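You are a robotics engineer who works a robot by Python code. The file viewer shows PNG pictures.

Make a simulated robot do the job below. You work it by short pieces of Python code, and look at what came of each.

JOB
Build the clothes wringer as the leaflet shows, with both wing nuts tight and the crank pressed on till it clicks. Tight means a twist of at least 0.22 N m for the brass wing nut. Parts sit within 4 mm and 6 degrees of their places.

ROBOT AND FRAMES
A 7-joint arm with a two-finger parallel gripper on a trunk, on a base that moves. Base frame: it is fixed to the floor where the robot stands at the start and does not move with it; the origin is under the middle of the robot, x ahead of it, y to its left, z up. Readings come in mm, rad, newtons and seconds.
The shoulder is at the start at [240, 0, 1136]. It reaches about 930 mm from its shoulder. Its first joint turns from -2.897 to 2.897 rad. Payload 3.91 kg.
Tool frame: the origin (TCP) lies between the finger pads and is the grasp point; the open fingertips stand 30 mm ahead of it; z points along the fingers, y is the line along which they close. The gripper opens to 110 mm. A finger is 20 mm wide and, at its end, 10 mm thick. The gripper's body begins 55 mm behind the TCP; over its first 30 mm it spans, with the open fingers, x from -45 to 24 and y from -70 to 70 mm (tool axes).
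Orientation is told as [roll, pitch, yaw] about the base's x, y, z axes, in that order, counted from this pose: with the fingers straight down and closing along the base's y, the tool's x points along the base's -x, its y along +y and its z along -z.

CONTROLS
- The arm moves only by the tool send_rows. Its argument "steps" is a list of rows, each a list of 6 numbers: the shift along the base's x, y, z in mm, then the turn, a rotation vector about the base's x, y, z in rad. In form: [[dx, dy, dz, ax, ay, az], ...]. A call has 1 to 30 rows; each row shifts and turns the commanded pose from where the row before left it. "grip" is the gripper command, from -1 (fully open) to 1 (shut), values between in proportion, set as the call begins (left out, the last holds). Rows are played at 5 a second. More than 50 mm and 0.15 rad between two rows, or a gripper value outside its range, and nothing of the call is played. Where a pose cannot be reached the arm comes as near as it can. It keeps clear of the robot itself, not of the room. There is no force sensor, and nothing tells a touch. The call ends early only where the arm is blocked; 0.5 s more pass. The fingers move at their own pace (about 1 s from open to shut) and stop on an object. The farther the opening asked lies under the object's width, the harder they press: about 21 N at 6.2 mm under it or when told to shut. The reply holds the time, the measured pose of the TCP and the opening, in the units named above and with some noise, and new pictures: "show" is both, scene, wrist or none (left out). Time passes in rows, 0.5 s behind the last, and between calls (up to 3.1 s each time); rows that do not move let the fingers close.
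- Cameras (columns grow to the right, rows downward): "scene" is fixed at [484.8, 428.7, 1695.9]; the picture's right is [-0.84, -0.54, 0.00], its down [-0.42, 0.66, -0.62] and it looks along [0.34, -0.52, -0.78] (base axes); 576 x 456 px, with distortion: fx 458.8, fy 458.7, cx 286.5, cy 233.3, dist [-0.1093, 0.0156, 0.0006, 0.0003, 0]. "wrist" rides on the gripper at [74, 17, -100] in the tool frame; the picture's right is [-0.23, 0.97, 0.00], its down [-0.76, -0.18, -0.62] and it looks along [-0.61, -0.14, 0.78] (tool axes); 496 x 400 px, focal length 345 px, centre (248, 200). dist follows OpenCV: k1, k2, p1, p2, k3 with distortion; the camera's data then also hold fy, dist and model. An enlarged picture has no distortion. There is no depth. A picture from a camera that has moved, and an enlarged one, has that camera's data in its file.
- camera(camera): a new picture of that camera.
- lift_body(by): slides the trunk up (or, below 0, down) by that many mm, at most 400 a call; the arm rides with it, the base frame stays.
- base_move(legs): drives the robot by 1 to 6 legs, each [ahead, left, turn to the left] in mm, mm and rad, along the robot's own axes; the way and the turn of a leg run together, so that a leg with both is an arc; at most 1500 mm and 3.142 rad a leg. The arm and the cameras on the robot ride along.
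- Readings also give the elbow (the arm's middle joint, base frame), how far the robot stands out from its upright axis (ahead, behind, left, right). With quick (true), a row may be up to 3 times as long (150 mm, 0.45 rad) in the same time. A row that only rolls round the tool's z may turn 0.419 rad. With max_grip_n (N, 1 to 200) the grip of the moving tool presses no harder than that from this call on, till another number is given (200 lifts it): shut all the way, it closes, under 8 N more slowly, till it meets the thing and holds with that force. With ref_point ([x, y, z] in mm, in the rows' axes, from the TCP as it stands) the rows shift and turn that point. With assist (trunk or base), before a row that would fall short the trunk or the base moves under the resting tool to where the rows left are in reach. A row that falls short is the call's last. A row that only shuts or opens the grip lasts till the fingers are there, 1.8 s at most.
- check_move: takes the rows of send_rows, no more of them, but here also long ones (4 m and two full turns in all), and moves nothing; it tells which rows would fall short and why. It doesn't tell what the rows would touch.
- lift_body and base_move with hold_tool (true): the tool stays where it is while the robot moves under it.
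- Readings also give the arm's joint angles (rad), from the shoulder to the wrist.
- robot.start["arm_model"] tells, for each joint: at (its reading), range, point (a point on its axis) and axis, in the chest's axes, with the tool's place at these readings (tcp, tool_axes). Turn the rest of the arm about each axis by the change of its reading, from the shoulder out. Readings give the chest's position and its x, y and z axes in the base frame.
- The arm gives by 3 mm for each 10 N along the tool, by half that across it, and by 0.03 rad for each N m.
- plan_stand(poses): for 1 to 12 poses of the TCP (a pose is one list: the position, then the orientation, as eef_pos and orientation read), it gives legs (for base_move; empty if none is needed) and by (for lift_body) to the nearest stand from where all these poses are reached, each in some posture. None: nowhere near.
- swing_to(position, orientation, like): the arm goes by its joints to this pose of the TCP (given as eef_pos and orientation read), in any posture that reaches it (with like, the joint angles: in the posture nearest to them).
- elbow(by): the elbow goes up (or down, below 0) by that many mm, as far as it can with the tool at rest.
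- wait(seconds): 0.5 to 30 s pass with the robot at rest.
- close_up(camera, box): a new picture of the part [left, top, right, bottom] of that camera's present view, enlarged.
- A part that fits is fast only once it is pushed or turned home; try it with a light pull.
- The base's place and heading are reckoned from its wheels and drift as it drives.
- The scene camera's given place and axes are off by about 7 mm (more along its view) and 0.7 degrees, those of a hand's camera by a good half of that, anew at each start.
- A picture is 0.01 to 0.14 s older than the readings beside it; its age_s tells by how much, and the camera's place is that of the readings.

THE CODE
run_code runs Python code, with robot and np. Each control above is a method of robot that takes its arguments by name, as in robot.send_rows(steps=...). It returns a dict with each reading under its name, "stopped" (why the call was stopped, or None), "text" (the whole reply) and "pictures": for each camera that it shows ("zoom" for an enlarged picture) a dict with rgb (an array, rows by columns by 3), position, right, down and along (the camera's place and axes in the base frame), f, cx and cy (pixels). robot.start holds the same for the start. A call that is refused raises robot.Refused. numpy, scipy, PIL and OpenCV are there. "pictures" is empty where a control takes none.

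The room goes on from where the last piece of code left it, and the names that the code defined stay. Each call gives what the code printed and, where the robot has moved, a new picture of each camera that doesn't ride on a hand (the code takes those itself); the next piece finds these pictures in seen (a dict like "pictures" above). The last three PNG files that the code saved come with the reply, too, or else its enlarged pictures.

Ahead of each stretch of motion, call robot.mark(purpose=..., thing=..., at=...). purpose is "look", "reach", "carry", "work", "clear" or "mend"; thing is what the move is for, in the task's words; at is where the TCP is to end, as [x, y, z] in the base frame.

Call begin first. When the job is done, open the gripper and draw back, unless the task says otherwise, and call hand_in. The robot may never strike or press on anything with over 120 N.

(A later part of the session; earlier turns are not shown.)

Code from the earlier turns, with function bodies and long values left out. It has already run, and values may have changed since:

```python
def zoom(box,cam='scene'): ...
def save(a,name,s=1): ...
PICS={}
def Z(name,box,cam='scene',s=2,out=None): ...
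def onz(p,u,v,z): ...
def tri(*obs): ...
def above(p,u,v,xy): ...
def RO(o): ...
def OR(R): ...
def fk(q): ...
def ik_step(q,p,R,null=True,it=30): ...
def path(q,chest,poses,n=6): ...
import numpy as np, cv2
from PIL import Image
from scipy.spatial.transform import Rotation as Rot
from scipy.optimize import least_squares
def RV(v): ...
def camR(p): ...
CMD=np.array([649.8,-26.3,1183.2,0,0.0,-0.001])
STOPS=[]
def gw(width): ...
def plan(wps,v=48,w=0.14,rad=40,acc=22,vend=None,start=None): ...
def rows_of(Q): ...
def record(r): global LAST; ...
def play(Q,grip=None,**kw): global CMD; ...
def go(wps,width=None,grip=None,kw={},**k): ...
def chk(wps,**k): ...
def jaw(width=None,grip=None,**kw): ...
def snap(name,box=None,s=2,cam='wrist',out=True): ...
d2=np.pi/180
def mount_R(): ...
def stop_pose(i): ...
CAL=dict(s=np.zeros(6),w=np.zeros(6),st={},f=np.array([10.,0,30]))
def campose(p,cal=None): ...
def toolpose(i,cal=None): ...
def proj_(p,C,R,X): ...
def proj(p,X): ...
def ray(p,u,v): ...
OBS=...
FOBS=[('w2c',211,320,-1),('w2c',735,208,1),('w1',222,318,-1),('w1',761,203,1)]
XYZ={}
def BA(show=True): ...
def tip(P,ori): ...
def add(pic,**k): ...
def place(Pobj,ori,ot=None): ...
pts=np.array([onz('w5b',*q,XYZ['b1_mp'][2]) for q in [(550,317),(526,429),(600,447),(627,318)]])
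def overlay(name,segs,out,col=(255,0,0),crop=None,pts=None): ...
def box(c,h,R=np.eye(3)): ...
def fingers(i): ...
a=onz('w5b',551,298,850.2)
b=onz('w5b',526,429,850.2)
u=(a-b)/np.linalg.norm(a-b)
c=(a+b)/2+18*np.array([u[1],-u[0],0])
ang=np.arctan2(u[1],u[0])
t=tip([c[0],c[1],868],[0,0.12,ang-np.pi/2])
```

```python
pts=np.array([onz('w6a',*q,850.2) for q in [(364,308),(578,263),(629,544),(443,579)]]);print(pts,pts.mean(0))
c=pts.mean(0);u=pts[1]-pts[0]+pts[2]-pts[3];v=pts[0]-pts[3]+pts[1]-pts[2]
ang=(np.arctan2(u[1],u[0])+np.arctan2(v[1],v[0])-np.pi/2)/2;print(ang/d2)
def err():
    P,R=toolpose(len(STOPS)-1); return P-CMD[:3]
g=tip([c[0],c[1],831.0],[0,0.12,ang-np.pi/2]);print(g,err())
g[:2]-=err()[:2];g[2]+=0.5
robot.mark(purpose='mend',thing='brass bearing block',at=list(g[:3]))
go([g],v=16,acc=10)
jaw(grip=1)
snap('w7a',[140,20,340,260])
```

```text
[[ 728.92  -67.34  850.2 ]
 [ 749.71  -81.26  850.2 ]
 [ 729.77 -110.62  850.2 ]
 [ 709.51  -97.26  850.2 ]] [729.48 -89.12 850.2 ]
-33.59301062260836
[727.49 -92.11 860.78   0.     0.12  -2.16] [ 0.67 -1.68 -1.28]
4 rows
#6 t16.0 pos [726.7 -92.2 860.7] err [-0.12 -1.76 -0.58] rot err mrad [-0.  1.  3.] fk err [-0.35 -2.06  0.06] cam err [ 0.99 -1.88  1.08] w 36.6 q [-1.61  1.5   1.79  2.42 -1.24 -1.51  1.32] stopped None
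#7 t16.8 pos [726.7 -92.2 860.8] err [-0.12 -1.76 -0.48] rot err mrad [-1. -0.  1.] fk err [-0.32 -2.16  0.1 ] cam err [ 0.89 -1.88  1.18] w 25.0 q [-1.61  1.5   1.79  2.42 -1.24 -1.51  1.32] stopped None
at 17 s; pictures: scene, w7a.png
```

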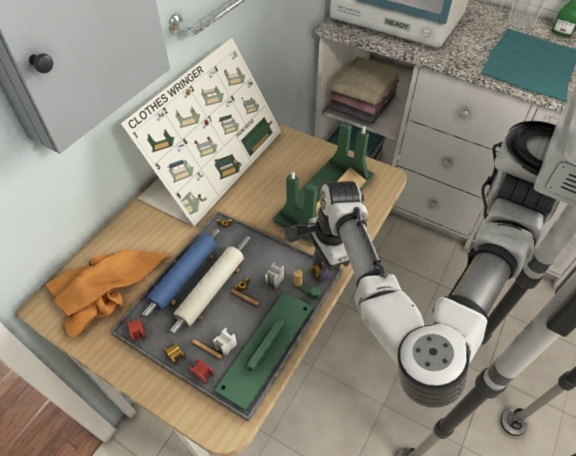

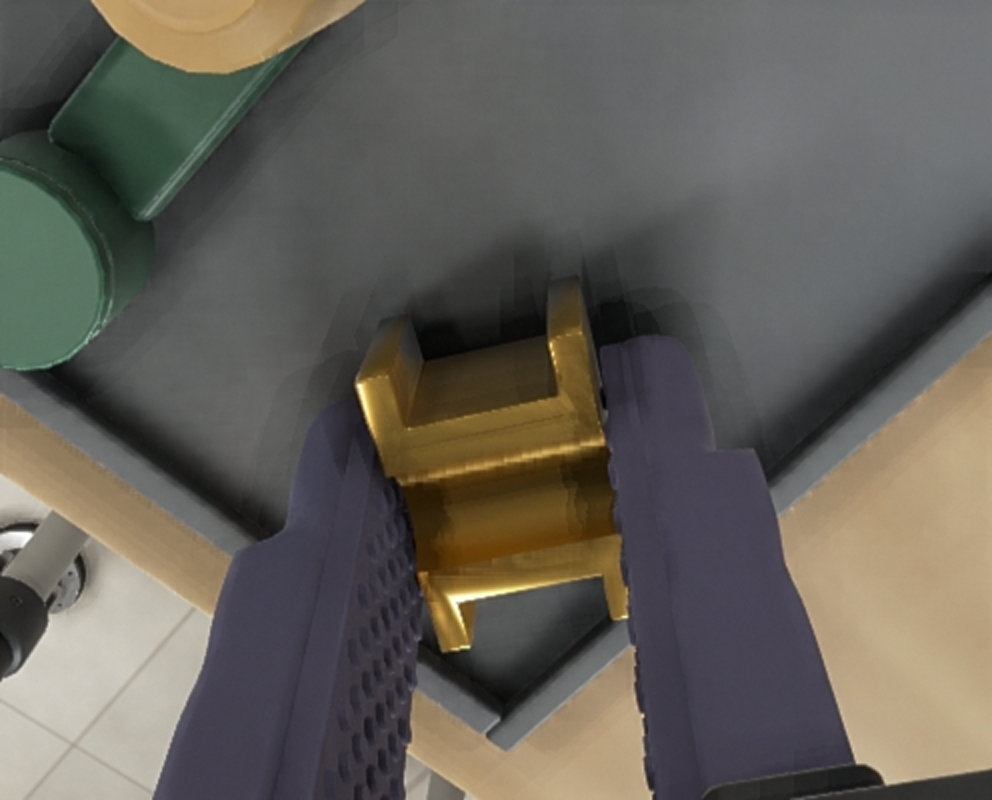

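```python
t=CMD.copy();t[2]+=22
robot.mark(purpose='carry',thing='brass bearing block',at=list(t[:3]))
go([t],v=14,acc=8)
snap('w8a',[140,20,340,260]);snap('s8',[295,240,355,295],cam='scene')
```

```text
3 rows
#8 t17.7 pos [726.2 -91.8 882.5] err [-0.62 -1.36 -0.78] rot err mrad [-3.  2.  2.] fk err [ 0.13 -1.54  0.36] cam err [ 0.79 -1.78  0.58] w 25.0 q [-1.61  1.52  1.72  2.43 -1.31 -1.53  1.32] stopped None
at 18 s; pictures: scene, w8a.png, s8.png
```

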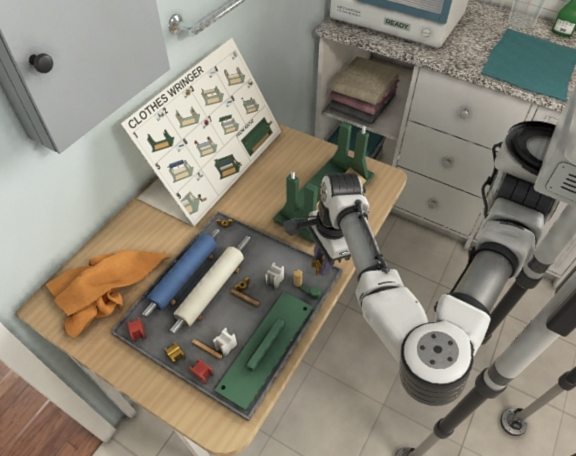

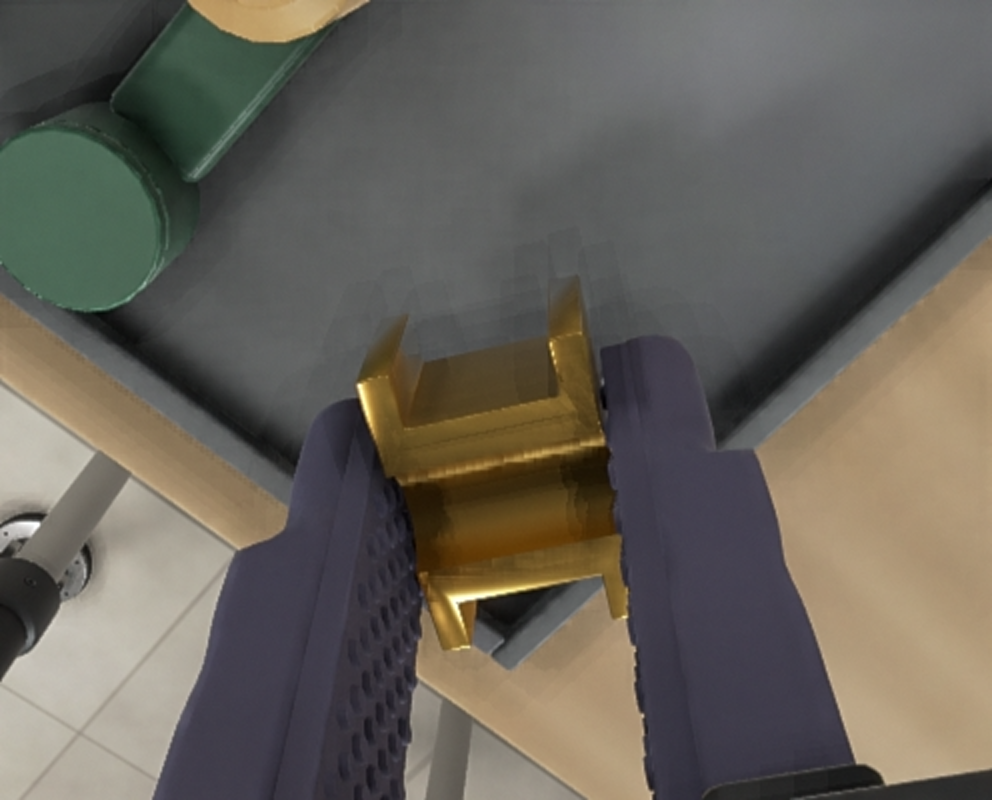

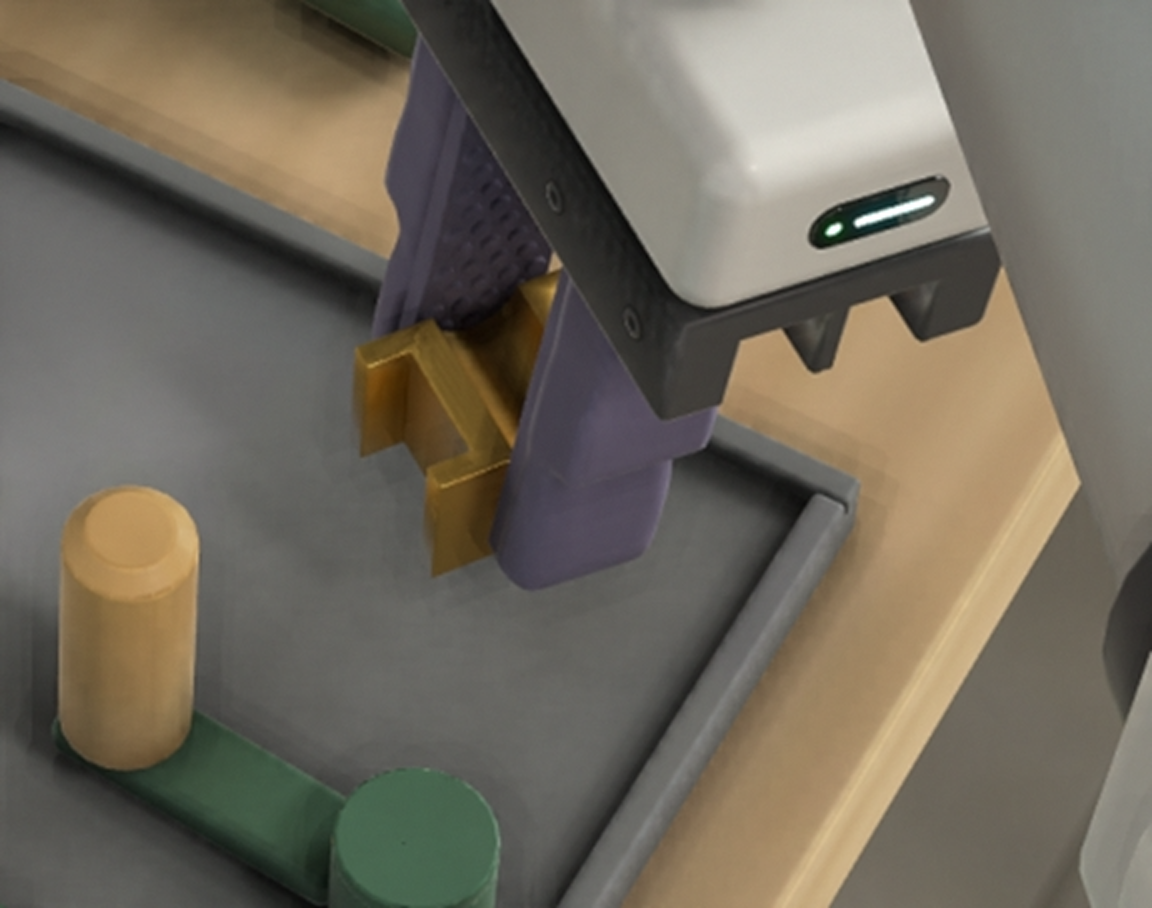

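```python
def held_from(pic,qs,z):
    # qs: top corners: near-left, near-right, far-left ; returns top centre in tool frame
    pts=np.array([onz(pic,*q,z) for q in qs]);P,R=toolpose(PICS[pic]['stop'])
    pt=(pts-P)@R;print(pt,np.linalg.norm(pt[1]-pt[0]),np.linalg.norm(pt[2]-pt[0]))
    return (pt[1]+pt[2])/2
OT=held_from('w7a',[(356,383),(585,333),(444,652)],850.2);print(OT)
zt=970
Lq=np.array([onz('s_fr1',*q,zt) for q in [(471,268),(586,323),(631,273),(524,219),(254,153),(360,207),(407,160),(302,105)]]);print(Lq.mean(0))
Rq_=np.array([onz('s_fr2',*q,zt) for q in [(417,128),(516,175),(555,138),(455,92),(619,223),(725,263),(762,227),(662,182)]]);print(Rq_.mean(0))
d=Lq.mean(0)-Rq_.mean(0);print(np.linalg.norm(d),np.degrees(np.arctan2(-d[0],d[1])))
FY=-3.7*d2;oriL=[0,0.12,FY-np.pi]
t=place([843.3,-192.8,970+21.4+8],oriL,OT);print(t)
robot.mark(purpose='carry',thing='brass bearing block',at=list(t[:3]))
w1_=CMD.copy();w1_[2]=975;w1_[5]-=0.15
w2_=np.array([790,-155,1035,0,0.12,-2.85])
go([w1_,w2_,np.r_[t[:2],t[2]+18,t[3:]],t],rad=[50,30,18],v=[40,40,30,15],acc=14)
snap('w9a',[150,40,340,260]);snap('s9',[270,150,330,205],cam='scene')
```

```text
[[ 19.73 -12.22  13.61]
 [ 19.73  12.6   13.63]
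 [-15.4  -12.12   9.38]] 24.816499170864024 35.384079647988116
[ 2.17  0.24 11.5 ]
[ 842.88 -192.32  970.  ]
[ 827.33 -421.32  970.  ]
229.5289383281938 -3.885322751472768
[ 839.8  -192.34 1010.56    0.      0.12   -3.21]
14 rows
#9 t20.9 pos [ 841.3 -194.1 1009.7] err [ 1.5  -1.76 -0.86] rot err mrad [-4. -4. -2.] fk err [ 1.64 -2.07 -0.95] cam err [ 2.03 -1.73  1.7 ] w 25.0 q [-1.19  1.65  1.39  2.16 -1.64 -1.6   2.23] stopped None
at 21 s; pictures: scene, w9a.png, s9.png
```

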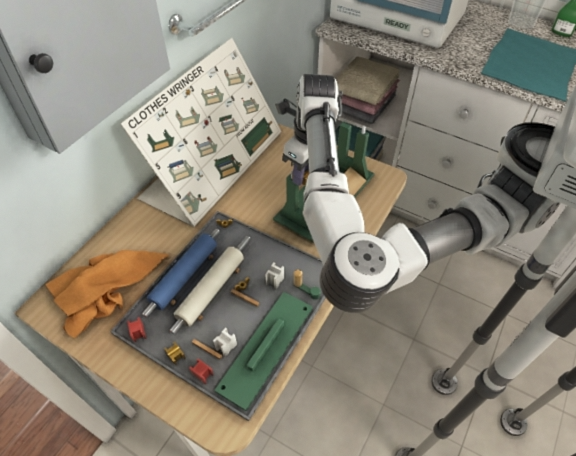

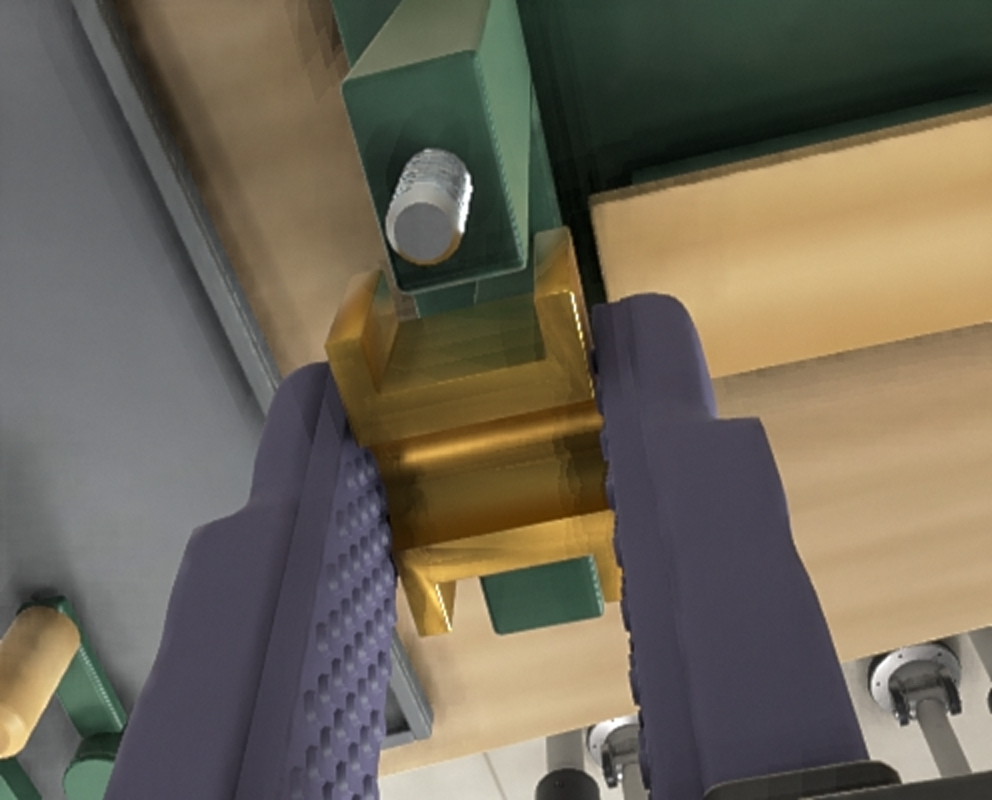

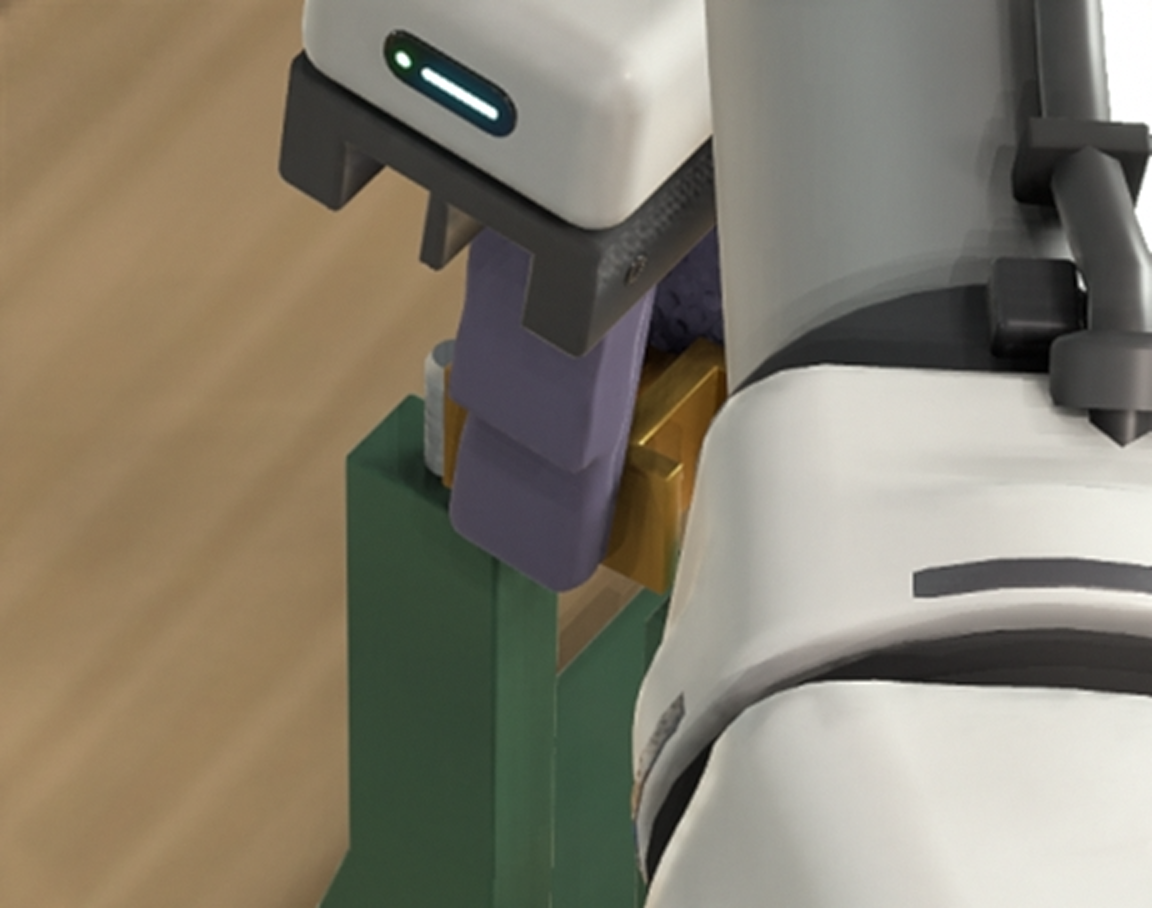

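```python
add('w9a',LR_ro=(341,84),LR_ri=(476,49),LR_fo=(400,294),LR_fi=(528,267),LF_fo=(496,634),LF_fi=(605,615),studL=(422,229))
OBS['kneei']=OBS['kneei'][:3]
BA(False)
for n in ['LR_ro','LR_ri','LR_fo','LR_fi','LF_fo','LF_fi','studL','b1_mp']: print(n,XYZ[n])
print(CAL['st'][9])
def fl(P,c): # frame-local
    return (np.array(P)-c)@Rot.from_euler('z',FY).as_matrix()
pp=np.array([onz('w9a',*q,970) for q in [(341,84),(476,49),(496,634),(605,615),(400,294),(528,267)]]);cL=pp[:4].mean(0);print(cL,'\n',fl(pp,cL))
P,R=toolpose(9);top=P+R@OT;print(top,fl(top,cL),OR(R))
print(fl([onz('w9a',*q,top[2]-21.4) for q in [(398,321),(535,293),(381,270),(533,233),(569,227)]],cL))
print(fl([onz('w9a',*q,top[2]) for q in [(326,345),(575,291),(419,637),(380,393),(545,359),(438,584),(594,554)]],cL))
```

```text
big w0 hub [-0.78  3.96]
  big w1b LR_fo [-1.51 -5.58]
  big w1b LR_fi [-3.12 -4.03]
  finger w2c [0.45 0.59]
  finger w2c [-0.18 -0.18]
  finger w1 [ 1.18 -0.1 ]
  finger w1 [ 1.17 -1.23]
cost 53.21427861950412 249
scene [ 3.09  6.92  3.87 -2.89  4.86  9.8 ] +- [2.31 2.64 2.71 2.66 2.42 1.84]
wrist [-1.72  0.67  3.16  4.03  4.09  4.31] +- [0.67 0.29 1.36 1.65 1.38 1.88] f [10.04  0.79 29.24]
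LR_ro [ 881.71 -187.77  969.1 ]
LR_ri [ 880.88 -203.19  969.28]
LR_fo [ 857.17 -186.21  969.64]
LR_fi [ 856.1  -201.68  969.51]
LF_fo [ 806.93 -182.79  969.09]
LF_fi [ 805.79 -198.18  968.96]
studL [ 868.85 -194.59  989.49]
b1_mp [712.67 -60.75 850.23]
[-0.41  0.12  0.34  0.06  0.06  0.04]
[ 844.16 -193.11  970.  ] 
 [[ 37.16   7.58   0.  ]
 [ 37.29  -7.73   0.  ]
 [-37.13   7.8    0.  ]
 [-37.32  -7.64   0.  ]
 [ 12.88   7.67   0.  ]
 [ 12.68  -7.97   0.  ]]
[ 844.71 -194.72  999.43] [ 0.65 -1.56 29.43] [0.01 0.12 3.08]
[[ 12.29   7.32   8.03]
 [ 12.03  -8.66   8.03]
 [ 18.43   7.56   8.03]
 [ 18.69  -9.91   8.03]
 [ 18.46 -13.9    8.03]]
[[ 18.42  10.84  29.43]
 [ 18.33 -13.93  29.43]
 [-16.7   11.    29.43]
 [ 12.42   7.09  29.43]
 [ 12.29  -9.7   29.43]
 [-10.44   7.15  29.43]
 [-10.42 -10.13  29.43]]
at 21 s; pictures: none, as the robot has not moved
```

```python
RF=Rot.from_euler('z',FY).as_matrix()
def rel(d,dori=(0,0,0),base=None):
    t=(CMD if base is None else base).copy();t[:3]+=RF@np.array(d,float);t[3:]+=dori;return t
t=rel([-0.8,1.5,-6])
go([t],v=6,acc=5)
snap('w10a',[200,70,310,170])
```

```text
2 rows
#10 t21.5 pos [ 840.3 -191.6 1005. ] err [ 1.21 -0.81  0.44] rot err mrad [-4. -2.  1.] fk err [ 0.48 -1.81 -1.36] cam err [-0.96 -0.38  2.  ] w 25.0 q [-1.2   1.64  1.4   2.17 -1.63 -1.59  2.23] stopped None
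at 22 s; pictures: scene, w10a.png
```

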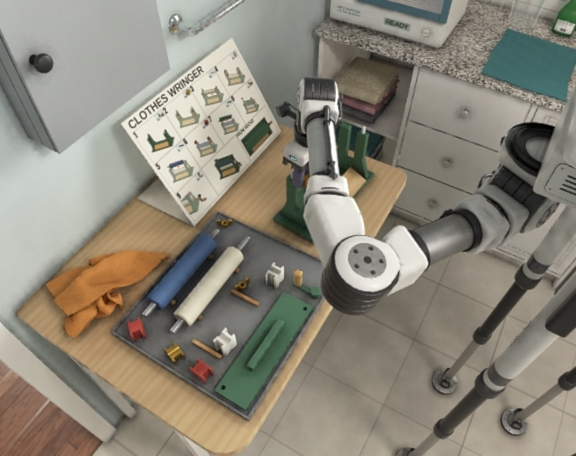

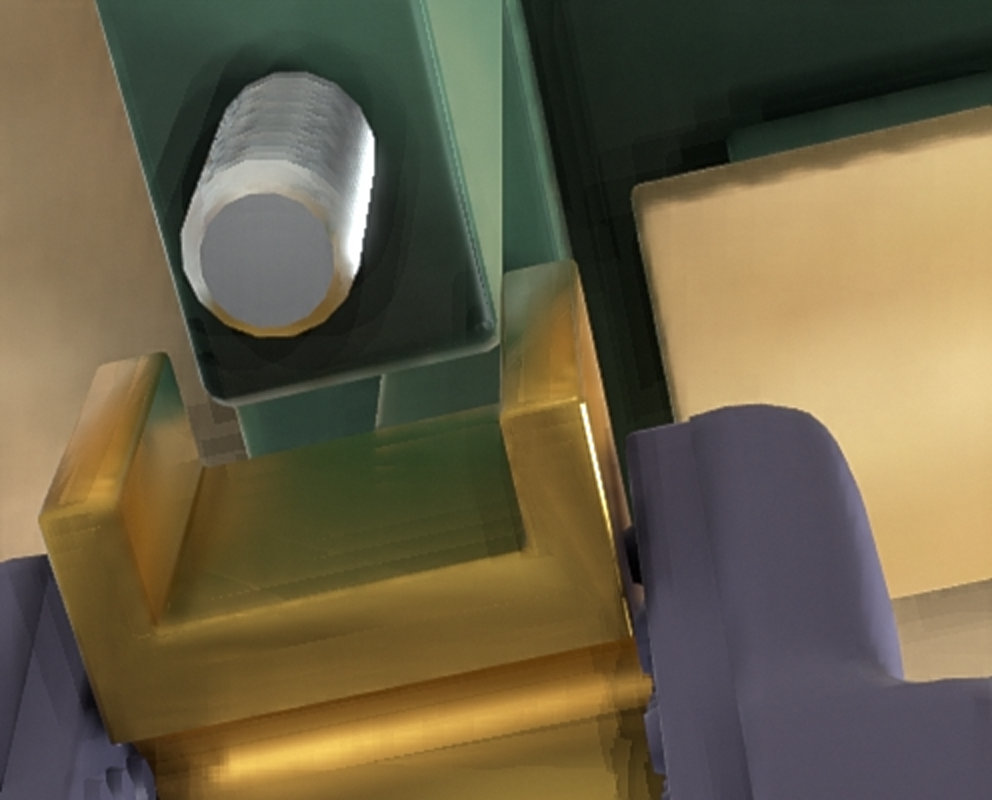

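```python
def refine(pic,obs,sp=0.6,sr=1.0):
    p=PICS[pic];i=p['stop']
    X=np.array([XYZ[n] if isinstance(n,str) else n for n,_ in obs],float);uv=np.array([q for _,q in obs],float)
    def res(d):
        CAL['st'][i]=d
        return np.r_[d/([sp]*3+[sr]*3),(proj(p,X)-uv).ravel()/2.]
    s=least_squares(res,np.zeros(6));res(s.x);print('refine',s.x,'res',(proj(p,X)-uv).ravel())
refine('w10a',[('studL',(267,259)),('LR_fo',(208,409)),('LR_fi',(502,346))])
P,R=toolpose(10);top=P+R@OT
cL=(XYZ['LR_ro']+XYZ['LR_ri']+XYZ['LF_fo']+XYZ['LF_fi'])/4;print(cL,fl(top,cL))
print(fl([onz('w10a',*q,top[2]-21.4) for q in [(204,467),(500,403),(165,351),(503,271)]],cL))
```

```text
refine [-0.06 -0.88 -0.13 -0.27  0.36  0.15] res [-2.34 -2.09  3.8   1.55 -0.48  0.82]
[ 843.83 -192.98  969.11] [-0.68 -0.34 24.49]
[[10.84  8.38  3.09]
 [10.78 -7.36  3.09]
 [17.18  8.66  3.09]
 [17.36 -8.96  3.09]]
at 22 s; pictures: none, as the robot has not moved
```

```python
t1=rel([0.5,0.2,-1.5]);t2=rel([0.5,0.2,-12]);t3=rel([0.5,0.2,-35])
robot.mark(purpose='carry',thing='brass bearing block',at=[839.7,-191.8,922])
go([t1,t2,t3],v=[5,7,14],acc=6,rad=1)
snap('w11a',[150,40,340,260])
```

```text
5 rows
#11 t23.0 pos [ 839.4 -194.3  968.5] err [-0.21 -3.68 -1.06] rot err mrad [-4. -4. -2.] fk err [-0.49 -2.94 -1.16] cam err [ 0.42 -2.15  1.  ] w 25.0 q [-1.2   1.59  1.48  2.19 -1.54 -1.55  2.22] stopped None
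at 23 s; pictures: scene, w11a.png
```

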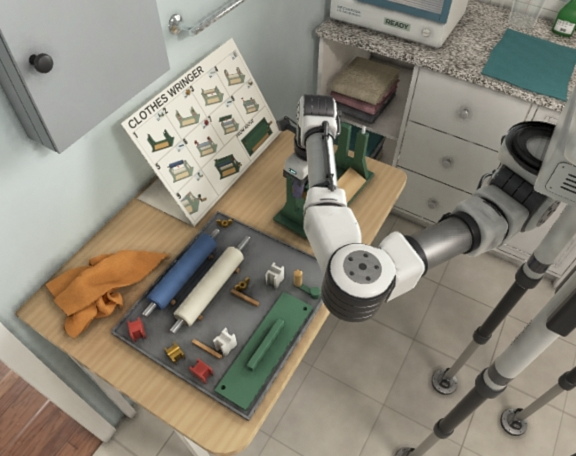

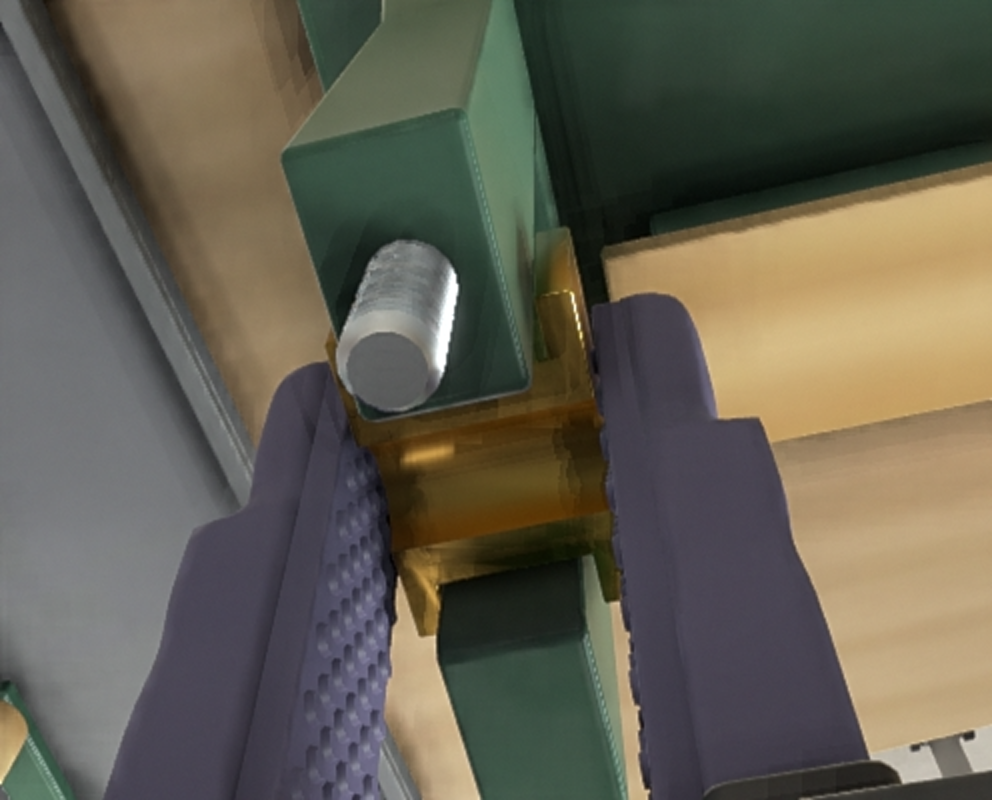

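```python
refine('w11a',[('studL',(388,370)),('LR_fo',(362,424)),('LR_fi',(531,391)),('LR_ro',(279,155)),('LR_ri',(462,107)),('board',(0,0))][:5],sp=1.5)
P,R=toolpose(11);top=P+R@OT;print(fl(top,cL),P-CMD[:3])
p=snap('s11',[265,165,361,241],cam='scene',out=False)
a=PICS['s_fr1']['rgb'].astype(float);b=p['rgb'].astype(float)
save(np.clip(128+2*(b-a),0,255).astype(np.uint8),'a.png',2)
```

```text
refine [ 0.18  0.63  0.34 -0.11  0.22  0.05] res [-2.25 -2.21  2.59  2.38 -0.2   0.73  0.35 -1.08 -0.03  0.8 ]
[ -0.46  -0.78 -11.  ] [ 0.17 -2.59 -0.31]
at 23 s; pictures: a.png
```

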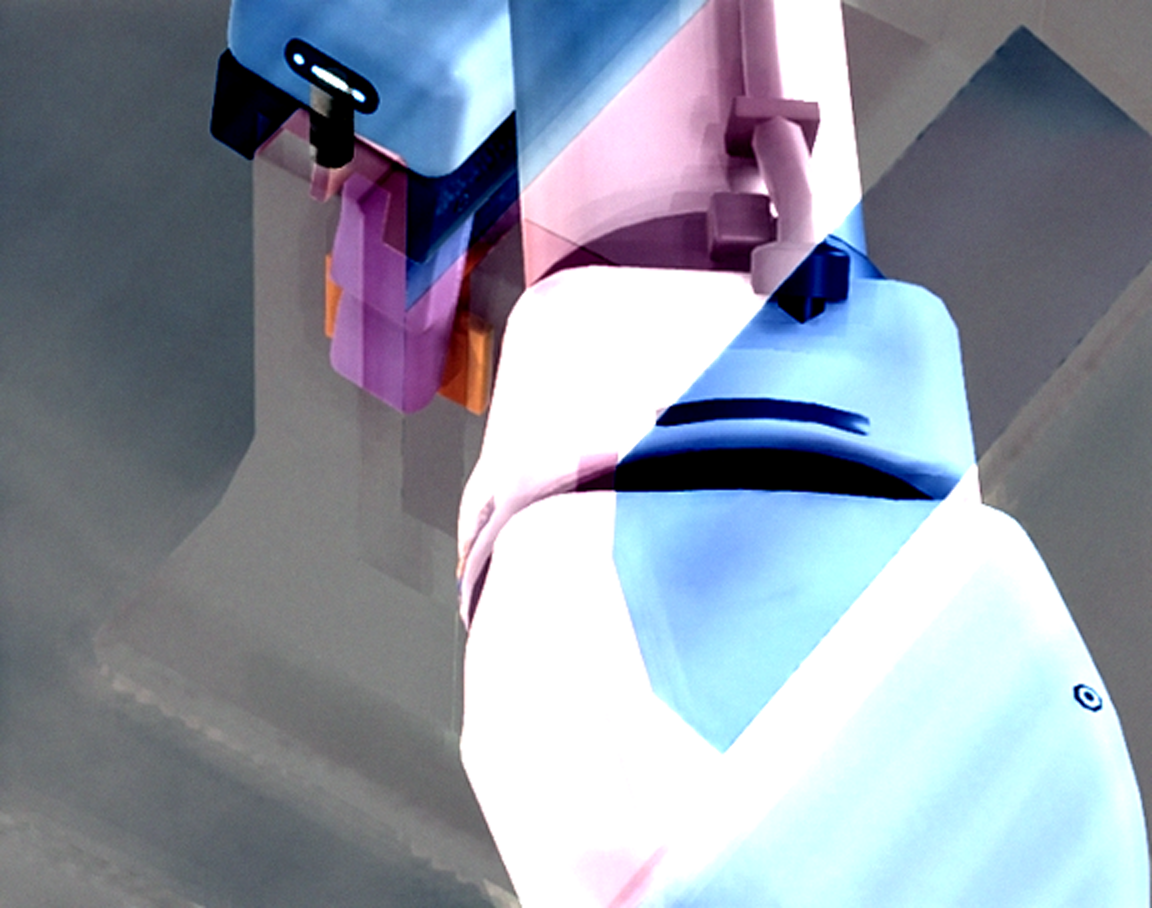

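```python
t=rel([0.3,1.0,-46.5])
go([t],v=16,acc=8)
snap('s12',[265,165,335,235],cam='scene')
robot.mark(purpose='clear',thing='brass bearing block',at=list(CMD[:3]))
jaw(37)
snap('w12a',[150,40,340,260]);snap('s13',[265,165,335,235],cam='scene')
```

```text
5 rows
#12 t24.2 pos [ 841.7 -190.6  924.9] err [ 1.73 -0.96  1.84] rot err mrad [-7. -4. -5.] fk err [ 0.2  -2.45 -0.29] cam err [ 0.26 -2.13  1.5 ] w 25.0 q [-1.21  1.53  1.58  2.18 -1.44 -1.5   2.23] stopped None
#13 t25.0 pos [ 840.3 -191.1  924.7] err [ 0.33 -1.46  1.64] rot err mrad [ 2.  1. -2.] fk err [ 0.4  -0.87 -0.07] cam err [ 1.86 -1.23  1.8 ] w 36.9 q [-1.2   1.54  1.58  2.18 -1.44 -1.51  2.23] stopped None
at 25 s; pictures: scene, s12.png, w12a.png, s13.png
```

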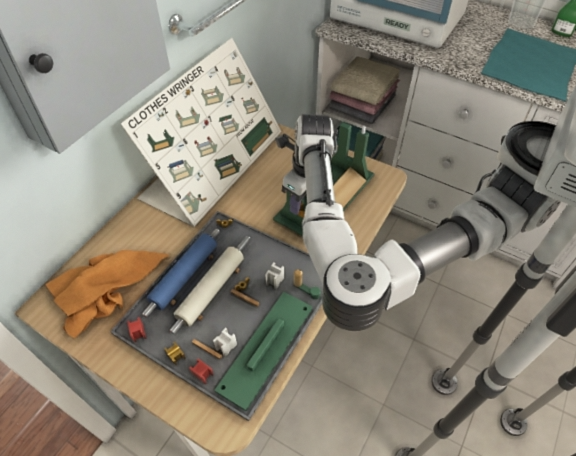

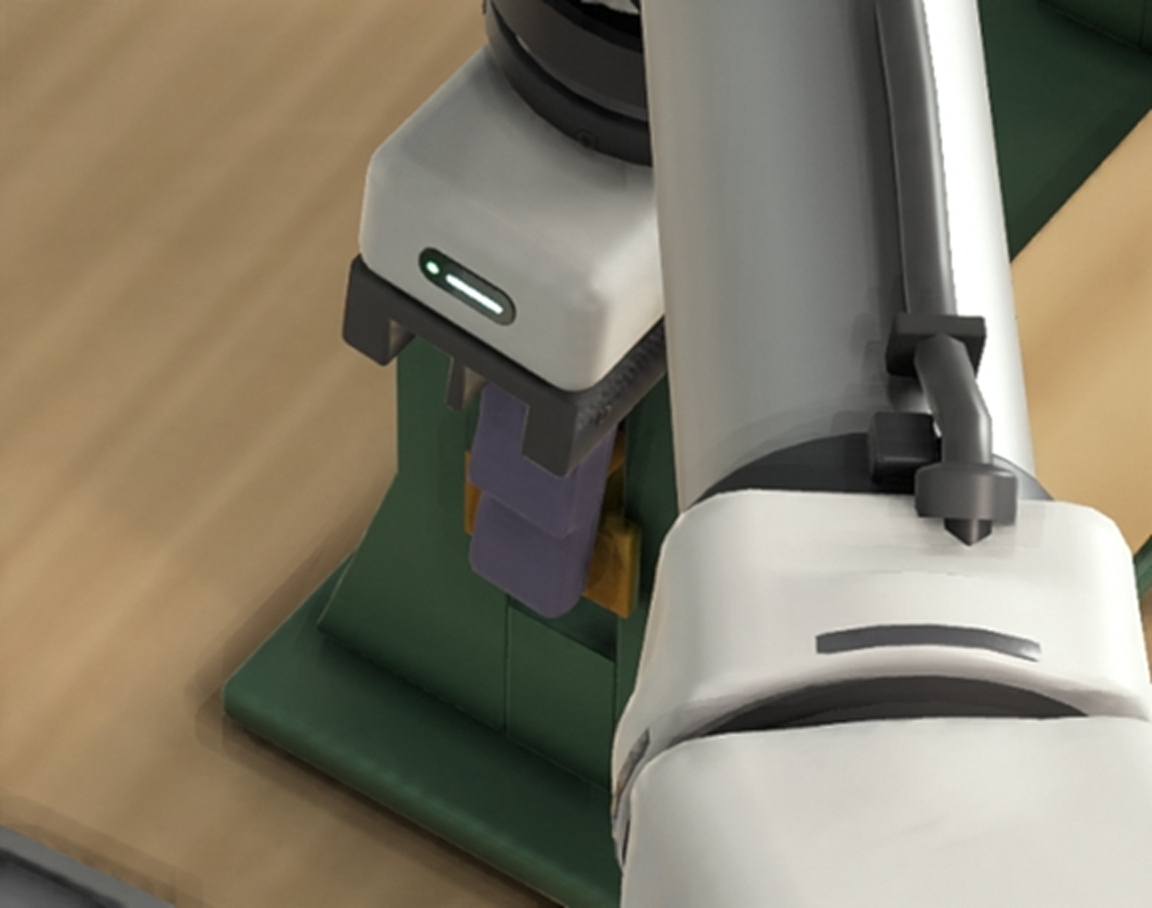

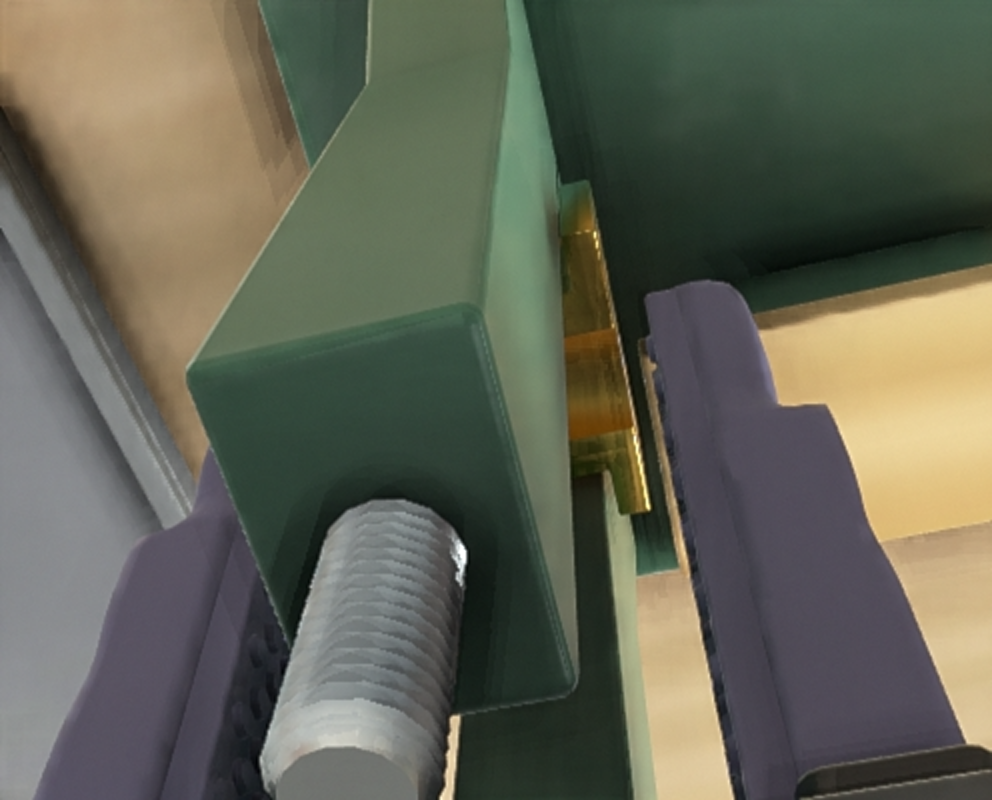

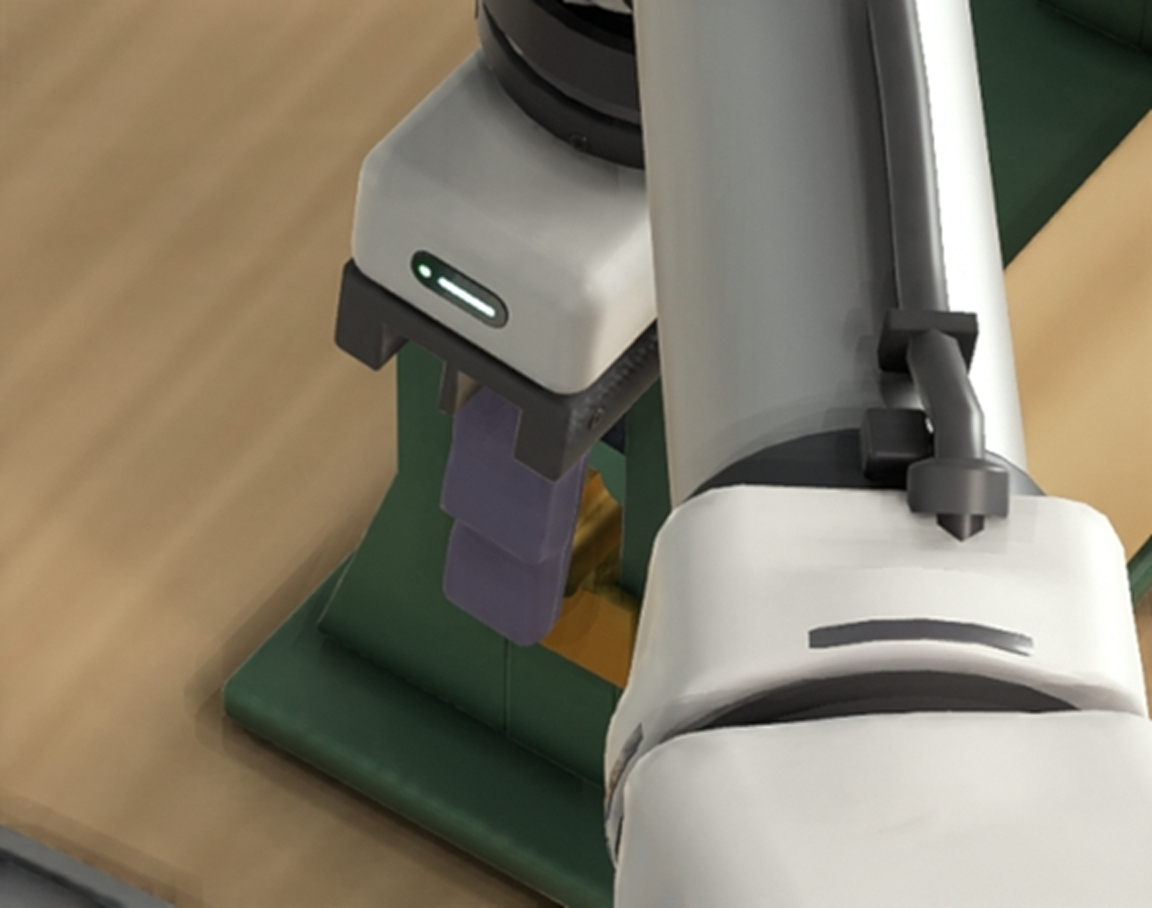

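```python
ZF=828.7
def quad(pic,qs,z):
    pts=np.array([onz(pic,*q,z) for q in qs]);c=pts.mean(0)
    u=(pts[1]-pts[0]+pts[2]-pts[3])/2;v=(pts[0]-pts[3]+pts[1]-pts[2])/2
    a1=np.arctan2(u[1],u[0]);a2=np.arctan2(v[1],v[0]);dd=(a2-a1+np.pi/2+np.pi/2)%np.pi-np.pi/2
    ang=a1+dd*0.6
    print('centre',c,'thick %.1f long %.1f'%(np.linalg.norm(u),np.linalg.norm(v)),'axis %.1f (skew %.1f)'%(ang/d2,dd/d2))
    return c,ang
b2=quad('sB',[(126,398),(250,312),(362,460),(233,556)],850.2)
# white and red heights from vertical edges
for pic,bot,top in [('sA',(314,528),(307,402)),('sB',(838,492),(806,385)),('sB',(611,819),(583,742)),('sD',(248,742),(201,668))]:
    B=onz(pic,*bot,ZF);print(B,above(pic,*top,B))
w1q=quad('sA',[(290,203),(406,257),(307,402),(188,346)],869.7)
w2q=quad('sB',[(849,148),(954,228),(806,385),(703,301)],869.7)
r1q=quad('sB',[(419,627),(524,508),(683,631),(583,742)],858)
r2q=quad('sD',[(157,489),(299,440),(345,626),(201,668)],858)
print('white roller',onz('sD',688,612,849),onz('sC',582,385,849),'blue',onz('sD',360,420,849),onz('sC',215,300,849))
print('tray left rim',onz('sD',5,620,832),onz('sD',455,900,832),onz('sB',640,905,832))
```

```text
centre [877.24 238.87 850.2 ] thick 25.1 long 35.9 axis -107.8 (skew -0.9)
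[791.03  -0.61 828.7 ] [791.34  -0.39 871.91]
[792.03 187.72 828.7 ] [792.36 188.14 873.01]
[789.66 253.7  828.7 ] [789.46 253.37 863.  ]
[968.08 263.36 828.7 ] [968.14 263.52 858.49]
centre [805.37 -18.94 869.7 ] thick 24.8 long 36.2 axis -177.3 (skew -0.4)
centre [803.54 167.69 869.7 ] thick 24.2 long 36.3 axis 173.6 (skew -0.0)
centre [807.8 239.7 858. ] thick 24.4 long 35.4 axis -93.6 (skew 1.8)
centre [976.31 243.18 858.  ] thick 24.7 long 38.0 axis -125.6 (skew 2.9)
white roller [908.81 208.61 849.  ] [916.69 -75.66 849.  ] blue [983.58 211.21 849.  ] [991.26 -54.45 849.  ]
tray left rim [1019.49  269.87  832.  ] [915.44 266.53 832.  ] [775.56 263.1  832.  ]
at 25 s; pictures: none, as the robot has not moved
```

```python
c,ang=b2
t=tip([c[0],c[1],866],[0,0.12,ang+np.pi/2])
robot.mark(purpose='reach',thing='brass bearing block',at=list(t[:3]))
a=rel([0,0,95]);b=rel([0,0,115]);b[1]+=60;b[5]+=0.25
go([a,b,np.r_[t[:2],975,0,0.12,t[5]-0.15],t],rad=[15,40,50],v=[40,48,48,35],width=33)
snap('w14');snap('w14a',[140,20,360,230])
```

```text
26 rows
#14 t30.8 pos [879.8 236.5 896.1] err [-0.85 -1.28  0.32] rot err mrad [-3.  1.  1.] fk err [-0.23 -1.64  1.32] cam err [ 0.3  -1.66  0.88] w 32.5 q [-1.26  1.56  1.65  0.99 -1.54 -1.6   0.58] stopped None
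at 31 s; pictures: scene, w14.png, w14a.png
```

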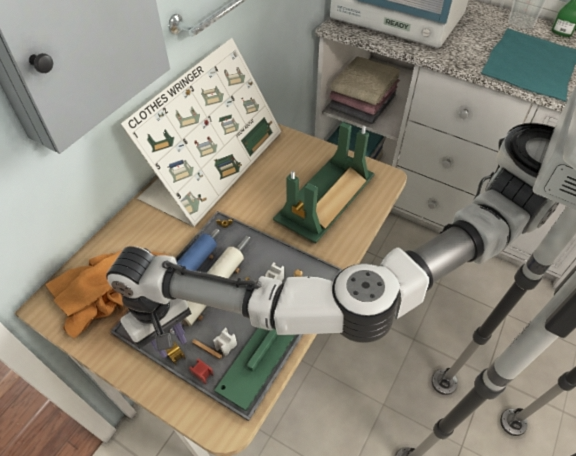

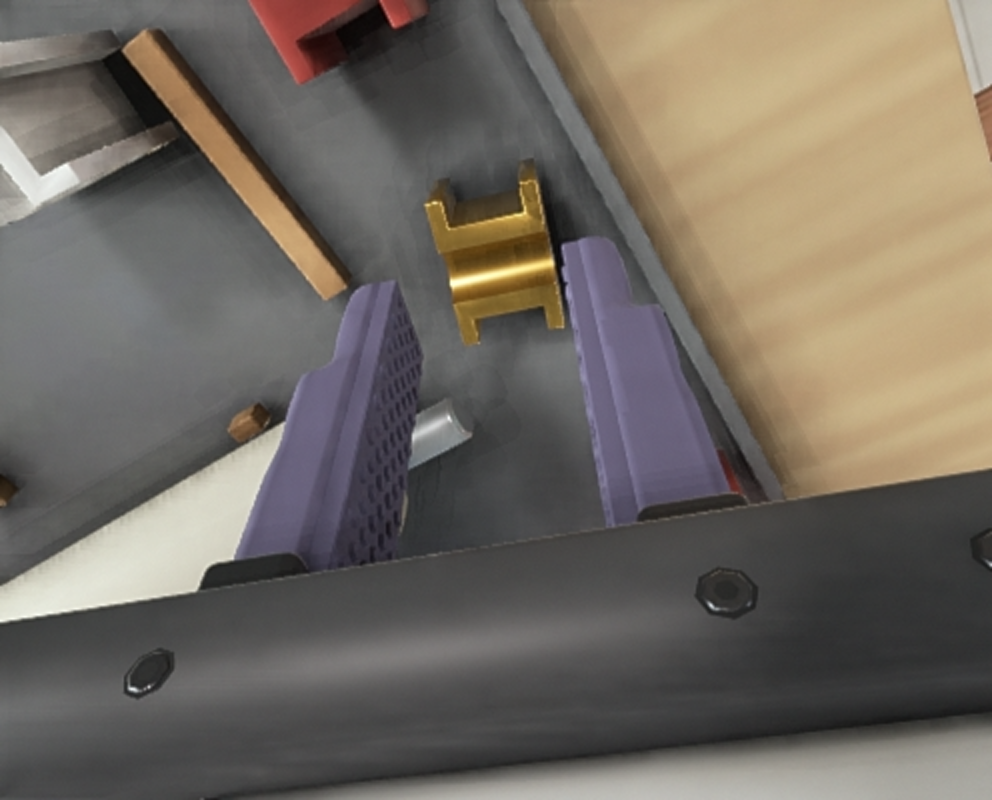

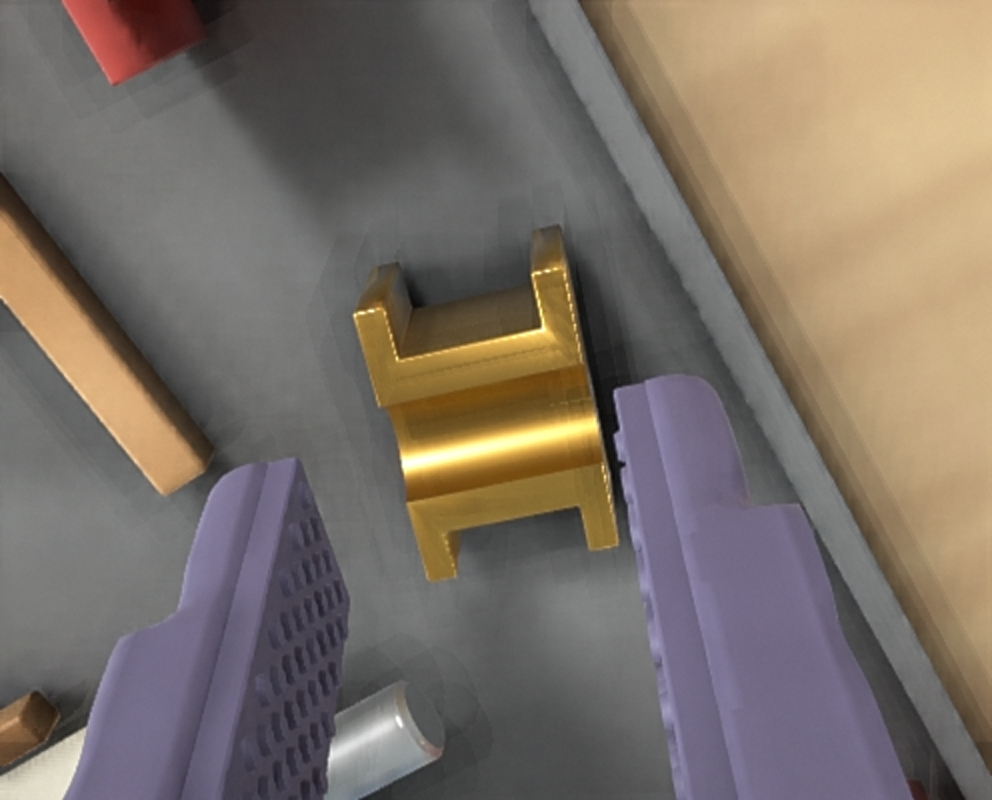

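```python
add('w14a',b2_a=(353,313),b2_b=(569,266),b2_c=(619,546),b2_d=(428,583))
add('sB',b2_a=(362,460),b2_b=(233,556),b2_c=(126,398),b2_d=(250,312))
BA(False);print([XYZ['b2_'+k] for k in 'abcd'],CAL['st'][14])
c,ang=quad('w14a',[(353,313),(569,266),(619,546),(428,583)],850.2)
print('rim inner',onz('w14a',528,0,832),onz('w14a',700,320,832),onz('w14a',960,800,832),'outer',onz('w14a',580,0,832),onz('w14a',990,760,832))
snap('s14',[265,165,361,241],cam='scene')
```

```text
big w0 hub [-0.77  3.98]
  big w1b LR_fo [-1.56 -5.7 ]
  big w1b LR_fi [-3.23 -4.1 ]
  finger w2c [0.73 0.14]
  finger w2c [0.08 0.14]
  finger w1 [ 0.95 -0.43]
  finger w1 [ 1.55 -0.9 ]
cost 54.19483125397249 271
scene [ 1.9   7.31  3.5  -2.25  4.08  8.38] +- [2.03 2.46 2.44 2.61 2.3  1.38]
wrist [-1.76  0.55  3.22  4.4   4.8   3.03] +- [0.59 0.27 1.37 1.61 1.22 1.52] f [10.13  0.75 29.13]
[array([855.44, 232.88, 850.7 ]), array([864.09, 256.62, 847.61]), array([897.  , 245.51, 850.49]), array([887.61, 223.19, 854.63])] [ 0.15 -0.09  0.1  -0.01 -0.02  0.02]
centre [876.38 239.21 850.2 ] thick 25.1 long 35.6 axis 71.7 (skew -0.3)
rim inner [839.15 265.53 832.  ] [882.19 266.29 832.  ] [971.56 268.15 832.  ] outer [842.19 270.64 832.  ] [966.52 274.85 832.  ]
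at 31 s; pictures: s14.png
```

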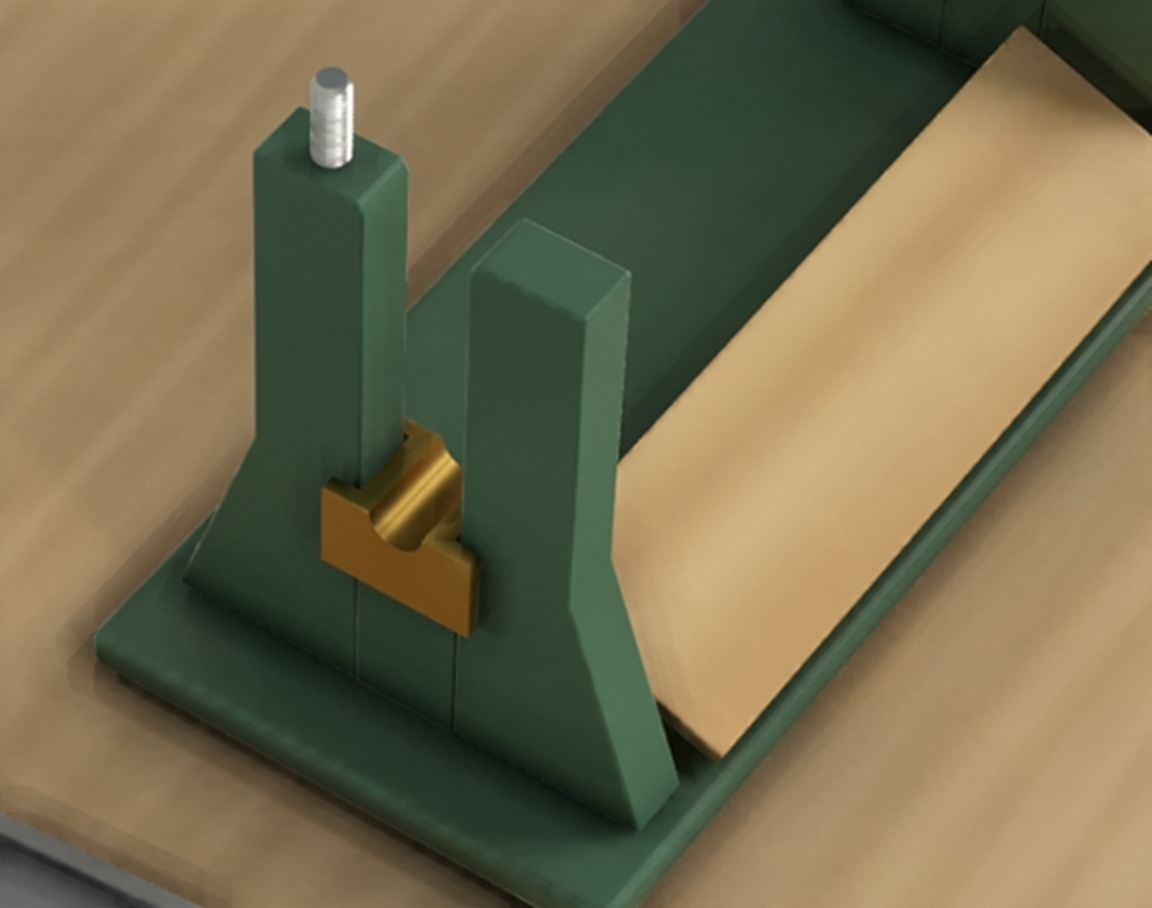

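```python
for k in 'abcd': OBS.pop('b2_'+k) if False else None
ang=71.7*d2
g=tip([c[0]-0.3,c[1]-1.0,831.3],[0,0.12,ang-np.pi/2]);e=err();print(g,e)
g[:3]-=e*[1,1,0.5]
robot.mark(purpose='reach',thing='brass bearing block',at=list(g[:3]))
go([g],v=16,acc=10)
jaw(grip=1)
snap('w15a',[140,20,340,260])
```

```text
[879.49 237.08 861.08   0.     0.12  -0.32] [-0.3  -1.62  0.8 ]
4 rows
#15 t32.2 pos [877.9 238.  860.9] err [-1.88 -0.7   0.22] rot err mrad [-3.  2. -0.] fk err [-1.23 -1.44 -0.71] cam err [-0.23 -1.85  1.08] w 32.5 q [-1.26  1.5   1.66  0.97 -1.5  -1.56  0.59] stopped None
#16 t33.1 pos [877.8 238.  861.1] err [-1.98 -0.7   0.42] rot err mrad [-3.  4. -0.] fk err [-1.06 -0.92  0.36] cam err [-0.23 -1.85  1.28] w 24.8 q [-1.26  1.5   1.66  0.97 -1.5  -1.56  0.59] stopped None
at 33 s; pictures: scene, w15a.png
```

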